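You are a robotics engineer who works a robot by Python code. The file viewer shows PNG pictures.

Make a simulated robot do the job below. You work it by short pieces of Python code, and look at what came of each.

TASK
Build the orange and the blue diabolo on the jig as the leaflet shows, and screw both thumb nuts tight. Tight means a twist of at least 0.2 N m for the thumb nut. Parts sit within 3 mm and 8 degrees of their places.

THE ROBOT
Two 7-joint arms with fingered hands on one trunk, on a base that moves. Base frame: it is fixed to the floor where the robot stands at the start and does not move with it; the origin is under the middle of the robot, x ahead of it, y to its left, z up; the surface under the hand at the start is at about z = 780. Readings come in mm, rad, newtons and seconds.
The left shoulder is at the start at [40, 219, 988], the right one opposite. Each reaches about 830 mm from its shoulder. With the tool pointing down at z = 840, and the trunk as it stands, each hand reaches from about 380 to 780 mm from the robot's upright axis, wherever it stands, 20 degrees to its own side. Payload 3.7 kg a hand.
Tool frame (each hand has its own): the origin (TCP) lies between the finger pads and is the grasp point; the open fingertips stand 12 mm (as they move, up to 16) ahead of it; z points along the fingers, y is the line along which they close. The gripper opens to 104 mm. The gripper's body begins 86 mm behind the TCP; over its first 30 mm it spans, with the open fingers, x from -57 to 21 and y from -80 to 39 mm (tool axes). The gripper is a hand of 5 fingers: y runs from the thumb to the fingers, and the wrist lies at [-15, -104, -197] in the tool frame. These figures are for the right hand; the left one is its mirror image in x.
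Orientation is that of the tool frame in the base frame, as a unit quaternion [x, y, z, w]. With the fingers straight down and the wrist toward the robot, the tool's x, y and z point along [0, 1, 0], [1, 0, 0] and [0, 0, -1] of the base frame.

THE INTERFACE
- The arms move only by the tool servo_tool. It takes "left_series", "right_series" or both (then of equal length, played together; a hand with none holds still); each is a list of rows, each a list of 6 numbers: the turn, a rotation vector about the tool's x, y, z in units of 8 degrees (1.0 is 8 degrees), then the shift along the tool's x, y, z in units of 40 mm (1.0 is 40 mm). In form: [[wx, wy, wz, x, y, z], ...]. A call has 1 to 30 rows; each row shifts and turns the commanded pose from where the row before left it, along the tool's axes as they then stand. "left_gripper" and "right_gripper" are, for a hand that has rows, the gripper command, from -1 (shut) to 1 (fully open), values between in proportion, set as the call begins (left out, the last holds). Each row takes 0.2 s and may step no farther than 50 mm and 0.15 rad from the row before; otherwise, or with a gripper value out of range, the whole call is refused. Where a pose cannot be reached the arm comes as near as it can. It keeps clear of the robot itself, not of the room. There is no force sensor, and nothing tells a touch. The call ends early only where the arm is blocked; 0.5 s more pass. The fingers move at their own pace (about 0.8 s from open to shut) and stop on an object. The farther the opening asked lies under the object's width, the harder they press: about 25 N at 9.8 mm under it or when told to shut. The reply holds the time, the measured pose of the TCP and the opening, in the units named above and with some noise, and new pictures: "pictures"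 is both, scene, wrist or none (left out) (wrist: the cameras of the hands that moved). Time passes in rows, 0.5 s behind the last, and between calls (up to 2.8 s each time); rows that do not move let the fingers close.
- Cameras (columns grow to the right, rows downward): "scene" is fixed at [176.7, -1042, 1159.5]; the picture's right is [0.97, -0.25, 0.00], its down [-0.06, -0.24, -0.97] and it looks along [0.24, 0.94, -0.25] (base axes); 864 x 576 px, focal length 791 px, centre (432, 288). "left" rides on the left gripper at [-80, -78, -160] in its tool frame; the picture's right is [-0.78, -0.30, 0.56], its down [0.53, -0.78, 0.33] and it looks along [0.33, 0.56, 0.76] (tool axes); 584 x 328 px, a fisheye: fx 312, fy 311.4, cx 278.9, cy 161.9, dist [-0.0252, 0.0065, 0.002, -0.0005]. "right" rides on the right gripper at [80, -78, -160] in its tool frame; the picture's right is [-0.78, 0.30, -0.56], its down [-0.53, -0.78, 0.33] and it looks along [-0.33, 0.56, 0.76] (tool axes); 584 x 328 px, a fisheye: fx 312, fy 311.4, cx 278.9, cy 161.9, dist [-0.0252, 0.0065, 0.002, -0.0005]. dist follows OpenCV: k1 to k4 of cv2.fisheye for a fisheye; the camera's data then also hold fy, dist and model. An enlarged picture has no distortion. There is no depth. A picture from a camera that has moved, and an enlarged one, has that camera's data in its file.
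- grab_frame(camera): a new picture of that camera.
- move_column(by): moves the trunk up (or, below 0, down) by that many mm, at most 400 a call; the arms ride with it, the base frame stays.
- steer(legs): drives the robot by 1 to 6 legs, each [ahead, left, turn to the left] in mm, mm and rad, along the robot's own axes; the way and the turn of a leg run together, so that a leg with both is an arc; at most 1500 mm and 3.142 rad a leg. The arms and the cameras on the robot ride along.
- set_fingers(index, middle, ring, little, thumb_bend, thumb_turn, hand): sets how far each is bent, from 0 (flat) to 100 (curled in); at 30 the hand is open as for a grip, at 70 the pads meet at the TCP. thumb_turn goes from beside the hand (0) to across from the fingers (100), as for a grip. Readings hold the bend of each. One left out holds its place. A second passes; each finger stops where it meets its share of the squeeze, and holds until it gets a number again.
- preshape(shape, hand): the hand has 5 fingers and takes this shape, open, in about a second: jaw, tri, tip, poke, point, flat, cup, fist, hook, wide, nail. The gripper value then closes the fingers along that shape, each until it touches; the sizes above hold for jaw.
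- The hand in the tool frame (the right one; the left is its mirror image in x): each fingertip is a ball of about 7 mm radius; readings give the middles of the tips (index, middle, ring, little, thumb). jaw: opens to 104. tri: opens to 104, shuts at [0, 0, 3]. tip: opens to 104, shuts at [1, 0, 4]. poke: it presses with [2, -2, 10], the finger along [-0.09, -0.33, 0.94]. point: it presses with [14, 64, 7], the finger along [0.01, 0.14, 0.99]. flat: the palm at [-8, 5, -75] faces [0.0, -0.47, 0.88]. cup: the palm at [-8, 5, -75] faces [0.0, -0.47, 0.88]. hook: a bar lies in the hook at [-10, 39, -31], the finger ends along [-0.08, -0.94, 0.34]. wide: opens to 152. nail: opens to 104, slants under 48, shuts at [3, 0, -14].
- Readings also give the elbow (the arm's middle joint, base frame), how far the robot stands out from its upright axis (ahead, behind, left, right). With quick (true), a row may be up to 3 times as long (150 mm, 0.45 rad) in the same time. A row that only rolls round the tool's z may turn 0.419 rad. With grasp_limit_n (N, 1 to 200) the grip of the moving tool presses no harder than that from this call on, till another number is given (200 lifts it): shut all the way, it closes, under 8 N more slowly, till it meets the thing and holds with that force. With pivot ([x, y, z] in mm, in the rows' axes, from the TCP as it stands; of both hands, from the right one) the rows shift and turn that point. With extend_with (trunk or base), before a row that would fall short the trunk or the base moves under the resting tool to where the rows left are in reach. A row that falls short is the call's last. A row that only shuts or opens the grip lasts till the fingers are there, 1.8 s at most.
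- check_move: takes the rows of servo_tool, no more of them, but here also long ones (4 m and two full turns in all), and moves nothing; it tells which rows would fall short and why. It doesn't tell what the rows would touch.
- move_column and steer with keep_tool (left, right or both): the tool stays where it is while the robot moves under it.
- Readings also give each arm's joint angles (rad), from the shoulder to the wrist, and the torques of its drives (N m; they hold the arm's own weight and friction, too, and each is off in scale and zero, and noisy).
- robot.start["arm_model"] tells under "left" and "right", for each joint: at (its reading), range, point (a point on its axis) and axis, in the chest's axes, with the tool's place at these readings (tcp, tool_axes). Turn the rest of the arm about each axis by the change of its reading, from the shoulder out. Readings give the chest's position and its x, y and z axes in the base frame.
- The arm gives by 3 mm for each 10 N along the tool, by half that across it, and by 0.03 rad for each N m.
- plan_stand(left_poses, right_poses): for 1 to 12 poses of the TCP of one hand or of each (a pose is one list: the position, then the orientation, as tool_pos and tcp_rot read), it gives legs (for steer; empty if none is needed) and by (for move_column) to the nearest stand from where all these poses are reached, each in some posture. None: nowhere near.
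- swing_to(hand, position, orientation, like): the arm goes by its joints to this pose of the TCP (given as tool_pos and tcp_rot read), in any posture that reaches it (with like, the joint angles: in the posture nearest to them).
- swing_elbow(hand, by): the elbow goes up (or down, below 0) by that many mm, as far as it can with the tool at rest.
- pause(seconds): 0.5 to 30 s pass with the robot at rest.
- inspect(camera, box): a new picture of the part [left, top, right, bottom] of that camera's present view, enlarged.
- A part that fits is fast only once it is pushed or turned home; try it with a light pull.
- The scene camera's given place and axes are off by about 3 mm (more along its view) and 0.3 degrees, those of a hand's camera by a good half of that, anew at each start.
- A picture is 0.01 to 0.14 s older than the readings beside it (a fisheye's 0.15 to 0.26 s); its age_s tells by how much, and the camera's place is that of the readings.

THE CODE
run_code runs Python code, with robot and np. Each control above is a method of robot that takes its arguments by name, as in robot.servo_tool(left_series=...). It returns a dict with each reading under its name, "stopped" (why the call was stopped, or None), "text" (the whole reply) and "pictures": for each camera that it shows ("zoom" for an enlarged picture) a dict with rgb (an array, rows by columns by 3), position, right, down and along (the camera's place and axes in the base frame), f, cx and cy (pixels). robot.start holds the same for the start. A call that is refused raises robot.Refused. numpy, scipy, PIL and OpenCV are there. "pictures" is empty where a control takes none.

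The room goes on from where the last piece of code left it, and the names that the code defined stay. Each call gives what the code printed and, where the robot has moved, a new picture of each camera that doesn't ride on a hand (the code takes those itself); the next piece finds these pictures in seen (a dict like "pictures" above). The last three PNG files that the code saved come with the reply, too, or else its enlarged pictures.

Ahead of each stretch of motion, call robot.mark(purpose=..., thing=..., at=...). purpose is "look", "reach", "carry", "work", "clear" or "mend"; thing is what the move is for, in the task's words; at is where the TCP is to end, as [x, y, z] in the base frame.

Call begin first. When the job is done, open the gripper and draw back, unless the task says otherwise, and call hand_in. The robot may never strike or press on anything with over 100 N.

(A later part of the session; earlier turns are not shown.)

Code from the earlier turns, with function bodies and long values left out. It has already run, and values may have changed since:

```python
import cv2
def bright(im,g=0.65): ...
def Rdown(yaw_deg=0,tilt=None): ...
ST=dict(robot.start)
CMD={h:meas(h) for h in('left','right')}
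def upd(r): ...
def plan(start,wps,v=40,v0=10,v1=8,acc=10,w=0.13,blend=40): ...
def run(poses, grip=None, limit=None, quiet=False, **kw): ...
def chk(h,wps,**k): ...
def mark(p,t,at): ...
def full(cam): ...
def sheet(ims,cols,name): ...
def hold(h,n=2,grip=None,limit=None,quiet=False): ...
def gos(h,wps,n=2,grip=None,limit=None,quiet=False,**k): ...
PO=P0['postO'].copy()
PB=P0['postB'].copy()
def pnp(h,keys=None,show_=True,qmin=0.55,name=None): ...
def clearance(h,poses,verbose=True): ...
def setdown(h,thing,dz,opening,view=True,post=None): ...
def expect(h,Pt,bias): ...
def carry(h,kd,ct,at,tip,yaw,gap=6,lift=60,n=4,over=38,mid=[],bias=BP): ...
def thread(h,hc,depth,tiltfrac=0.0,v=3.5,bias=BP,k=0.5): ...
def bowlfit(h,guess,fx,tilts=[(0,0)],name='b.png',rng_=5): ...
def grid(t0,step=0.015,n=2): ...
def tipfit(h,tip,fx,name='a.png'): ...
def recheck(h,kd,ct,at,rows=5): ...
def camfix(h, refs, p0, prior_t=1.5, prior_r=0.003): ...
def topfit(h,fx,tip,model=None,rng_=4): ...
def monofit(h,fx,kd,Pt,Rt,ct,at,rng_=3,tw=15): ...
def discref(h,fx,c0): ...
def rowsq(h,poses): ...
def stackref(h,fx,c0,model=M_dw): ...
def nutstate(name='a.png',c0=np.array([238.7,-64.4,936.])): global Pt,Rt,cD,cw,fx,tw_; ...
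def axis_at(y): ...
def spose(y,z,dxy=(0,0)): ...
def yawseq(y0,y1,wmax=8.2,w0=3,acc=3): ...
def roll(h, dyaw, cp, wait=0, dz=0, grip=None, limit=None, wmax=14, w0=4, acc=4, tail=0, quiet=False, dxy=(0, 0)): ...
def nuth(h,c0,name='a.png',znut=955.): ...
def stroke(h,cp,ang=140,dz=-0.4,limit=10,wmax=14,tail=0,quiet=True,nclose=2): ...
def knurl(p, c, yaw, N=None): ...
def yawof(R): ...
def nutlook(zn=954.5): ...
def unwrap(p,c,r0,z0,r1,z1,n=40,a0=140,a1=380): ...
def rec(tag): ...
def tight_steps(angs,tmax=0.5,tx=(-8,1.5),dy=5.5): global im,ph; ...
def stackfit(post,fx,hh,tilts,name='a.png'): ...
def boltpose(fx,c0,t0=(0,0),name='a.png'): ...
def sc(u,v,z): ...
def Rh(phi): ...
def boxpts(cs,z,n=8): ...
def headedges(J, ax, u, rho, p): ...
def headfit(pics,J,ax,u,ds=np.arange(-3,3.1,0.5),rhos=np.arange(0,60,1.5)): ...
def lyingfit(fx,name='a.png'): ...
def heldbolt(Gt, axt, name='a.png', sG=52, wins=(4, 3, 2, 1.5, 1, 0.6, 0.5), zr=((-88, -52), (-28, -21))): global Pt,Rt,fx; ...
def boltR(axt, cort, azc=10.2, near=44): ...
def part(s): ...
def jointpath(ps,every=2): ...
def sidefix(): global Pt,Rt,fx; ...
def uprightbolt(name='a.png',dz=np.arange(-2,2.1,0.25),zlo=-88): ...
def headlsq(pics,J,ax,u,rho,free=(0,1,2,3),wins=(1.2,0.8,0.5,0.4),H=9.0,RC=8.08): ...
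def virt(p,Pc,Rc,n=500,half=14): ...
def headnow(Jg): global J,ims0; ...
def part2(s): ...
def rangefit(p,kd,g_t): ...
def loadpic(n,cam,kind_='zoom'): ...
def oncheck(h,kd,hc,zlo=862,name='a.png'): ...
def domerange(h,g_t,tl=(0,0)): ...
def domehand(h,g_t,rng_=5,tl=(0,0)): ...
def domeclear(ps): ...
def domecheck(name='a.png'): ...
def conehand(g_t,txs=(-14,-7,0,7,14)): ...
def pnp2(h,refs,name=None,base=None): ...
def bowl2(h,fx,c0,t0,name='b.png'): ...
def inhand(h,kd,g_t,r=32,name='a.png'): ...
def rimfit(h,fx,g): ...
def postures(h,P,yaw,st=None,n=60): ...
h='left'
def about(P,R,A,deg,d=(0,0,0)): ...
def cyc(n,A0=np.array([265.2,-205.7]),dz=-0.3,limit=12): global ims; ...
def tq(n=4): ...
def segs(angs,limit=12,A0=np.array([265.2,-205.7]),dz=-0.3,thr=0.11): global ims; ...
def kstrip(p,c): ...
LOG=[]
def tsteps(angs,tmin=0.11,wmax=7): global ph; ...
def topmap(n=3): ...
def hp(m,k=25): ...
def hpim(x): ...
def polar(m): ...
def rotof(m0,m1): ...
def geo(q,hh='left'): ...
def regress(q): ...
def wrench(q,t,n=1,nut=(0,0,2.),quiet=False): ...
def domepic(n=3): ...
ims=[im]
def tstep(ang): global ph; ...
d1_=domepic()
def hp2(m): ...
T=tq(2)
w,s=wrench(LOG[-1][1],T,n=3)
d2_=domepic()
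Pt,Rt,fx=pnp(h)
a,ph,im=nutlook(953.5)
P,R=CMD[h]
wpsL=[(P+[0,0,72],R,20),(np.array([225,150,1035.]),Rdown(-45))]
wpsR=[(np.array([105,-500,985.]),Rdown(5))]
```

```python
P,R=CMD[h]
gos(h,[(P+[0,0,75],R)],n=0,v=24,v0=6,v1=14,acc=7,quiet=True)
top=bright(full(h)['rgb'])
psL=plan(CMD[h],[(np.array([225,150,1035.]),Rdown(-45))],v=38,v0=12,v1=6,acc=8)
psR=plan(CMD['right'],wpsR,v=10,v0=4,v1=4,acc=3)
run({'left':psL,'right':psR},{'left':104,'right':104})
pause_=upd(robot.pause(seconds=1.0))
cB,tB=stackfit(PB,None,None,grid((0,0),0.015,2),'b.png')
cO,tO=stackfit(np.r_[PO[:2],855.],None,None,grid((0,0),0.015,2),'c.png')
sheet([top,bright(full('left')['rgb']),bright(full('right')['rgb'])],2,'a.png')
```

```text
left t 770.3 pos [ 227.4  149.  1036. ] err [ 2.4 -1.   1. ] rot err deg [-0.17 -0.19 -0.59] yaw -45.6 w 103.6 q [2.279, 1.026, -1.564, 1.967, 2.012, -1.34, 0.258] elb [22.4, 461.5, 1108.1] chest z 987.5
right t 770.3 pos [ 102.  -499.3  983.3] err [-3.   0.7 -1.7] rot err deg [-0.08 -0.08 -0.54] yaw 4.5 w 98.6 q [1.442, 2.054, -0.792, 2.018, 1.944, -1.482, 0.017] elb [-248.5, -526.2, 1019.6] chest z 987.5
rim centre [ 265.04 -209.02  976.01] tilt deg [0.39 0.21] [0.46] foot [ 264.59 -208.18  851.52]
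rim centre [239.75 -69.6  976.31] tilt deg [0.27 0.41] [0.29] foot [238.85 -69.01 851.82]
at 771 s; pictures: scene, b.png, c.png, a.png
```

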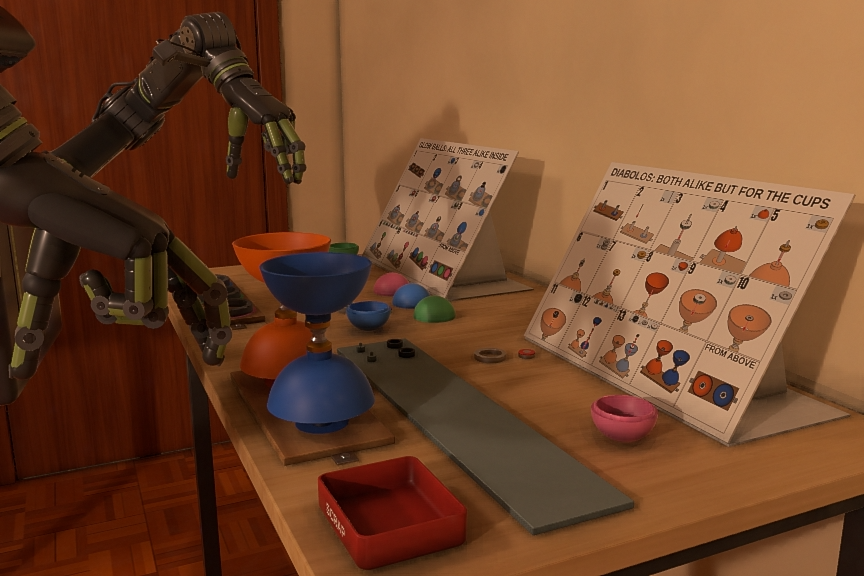

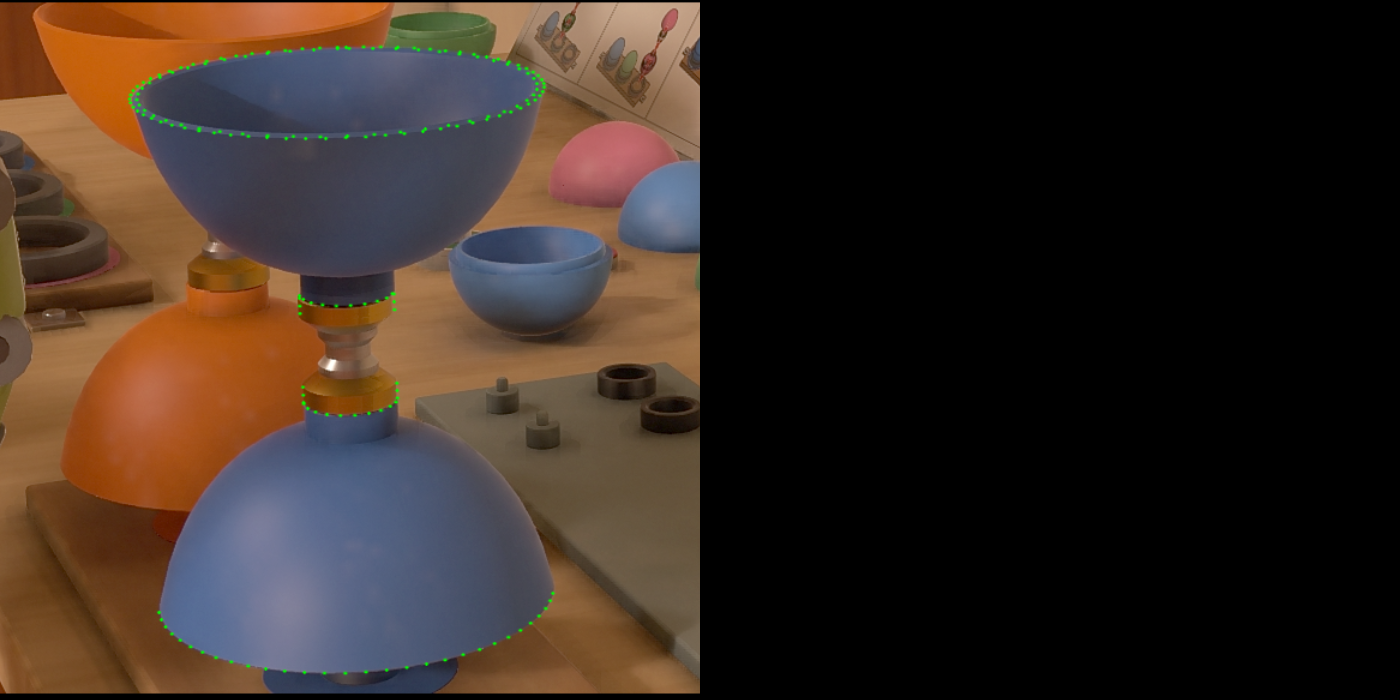

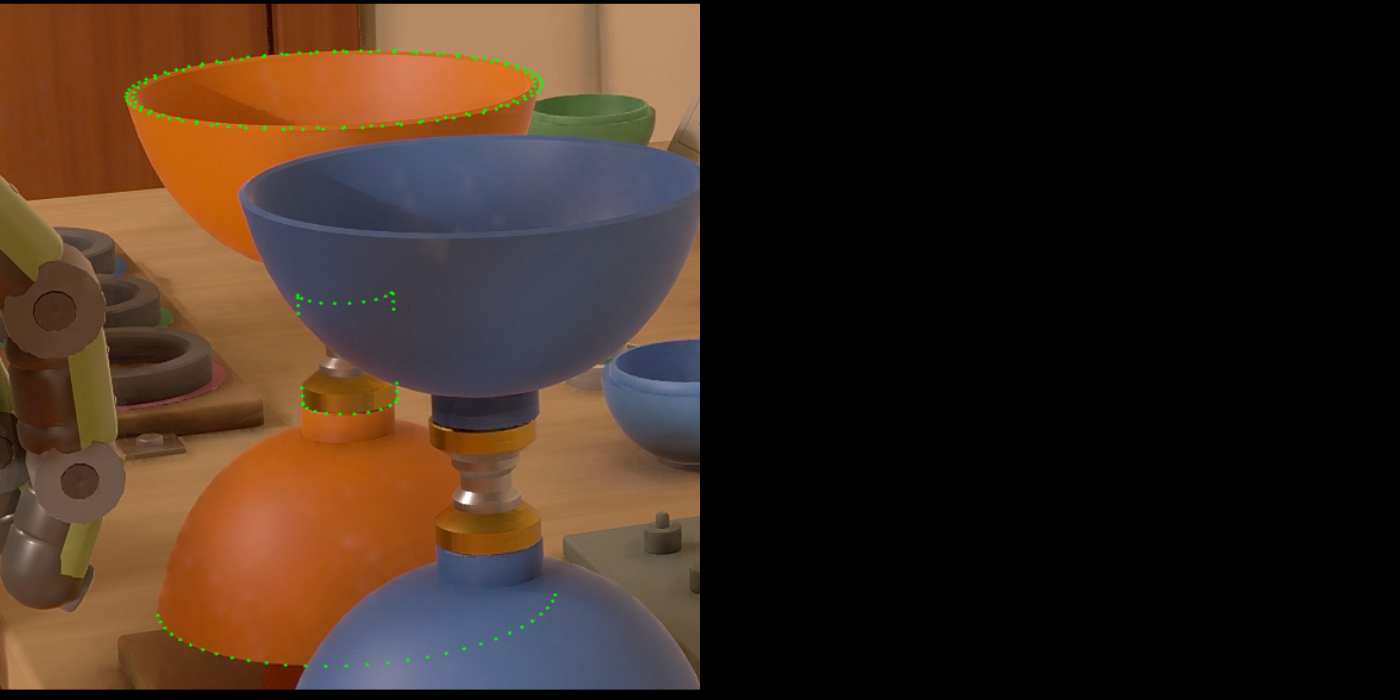

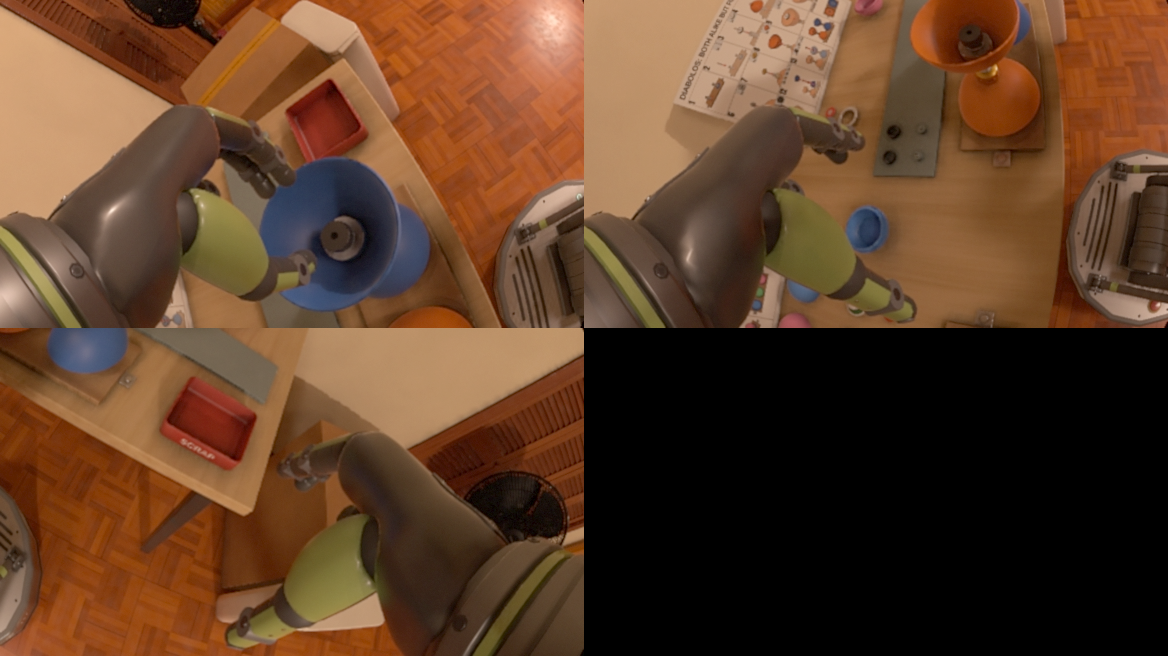

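```python
Pt,Rt,fx=pnp('left')
cO,tO=stackfit(np.r_[PO[:2],855.],fx,'left',grid((0,0),0.015,2),'c.png')
z=robot.inspect(camera='scene',box=[520,155,860,445])['pictures']['zoom']['rgb']
z2=robot.inspect(camera='scene',box=[200,215,420,470])['pictures']['zoom']['rgb']
sheet([bright(z),bright(z2)],2,'a.png')
```

```text
pnp [] true TCP [ 227.18  148.88 1035.32] -cmd [ 2.18 -1.12  0.32] sd [2. 2. 2.] rot [0. 0. 0.] res None
rim centre [239.57 -65.29 975.25] tilt deg [0.56 0.18] [0.26, 0.22] foot [239.17 -64.08 850.76]
at 771 s; pictures: c.png, a.png
```

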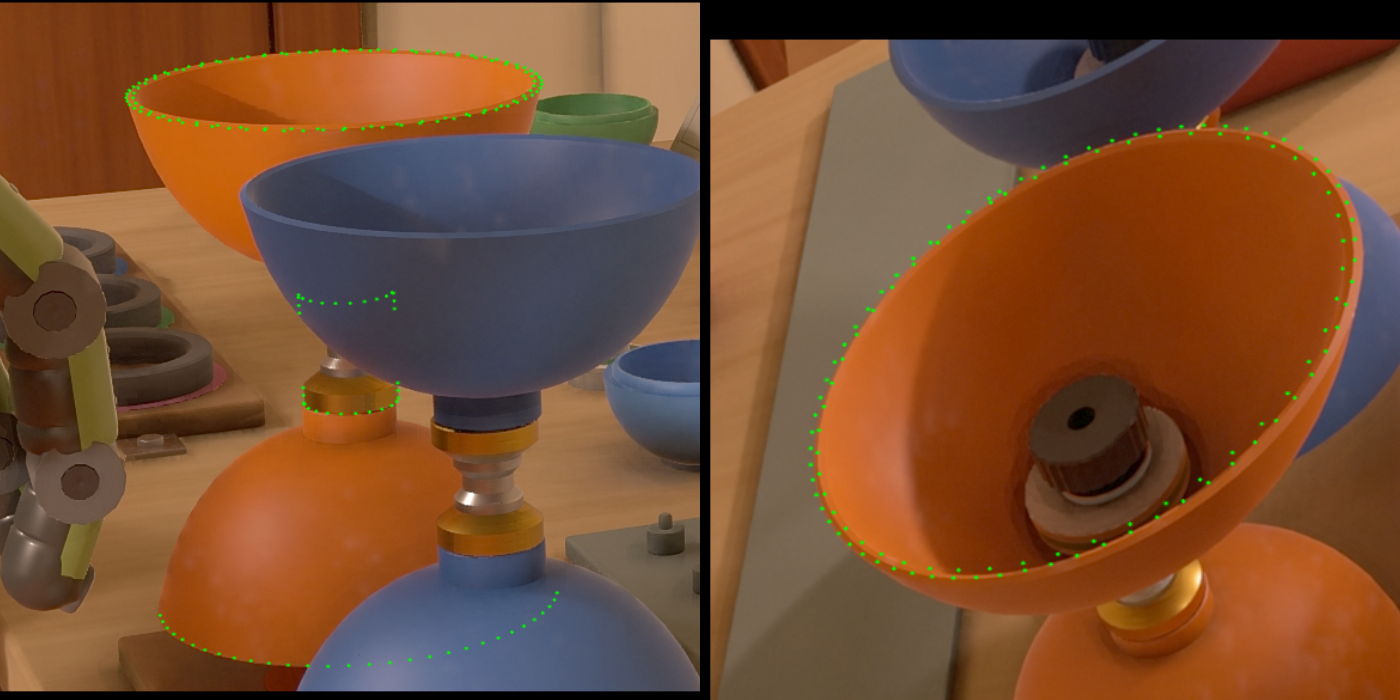

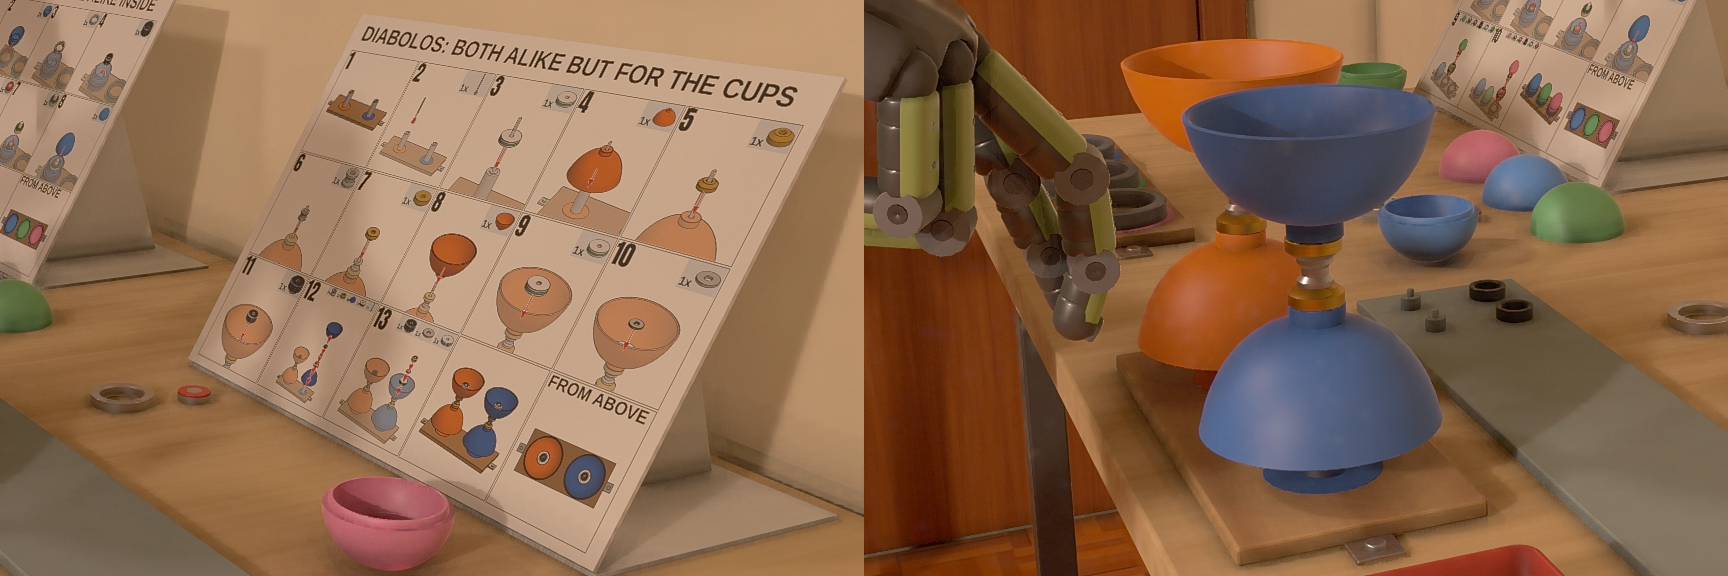

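Request:
hand_in()

```text
Handed in.
```

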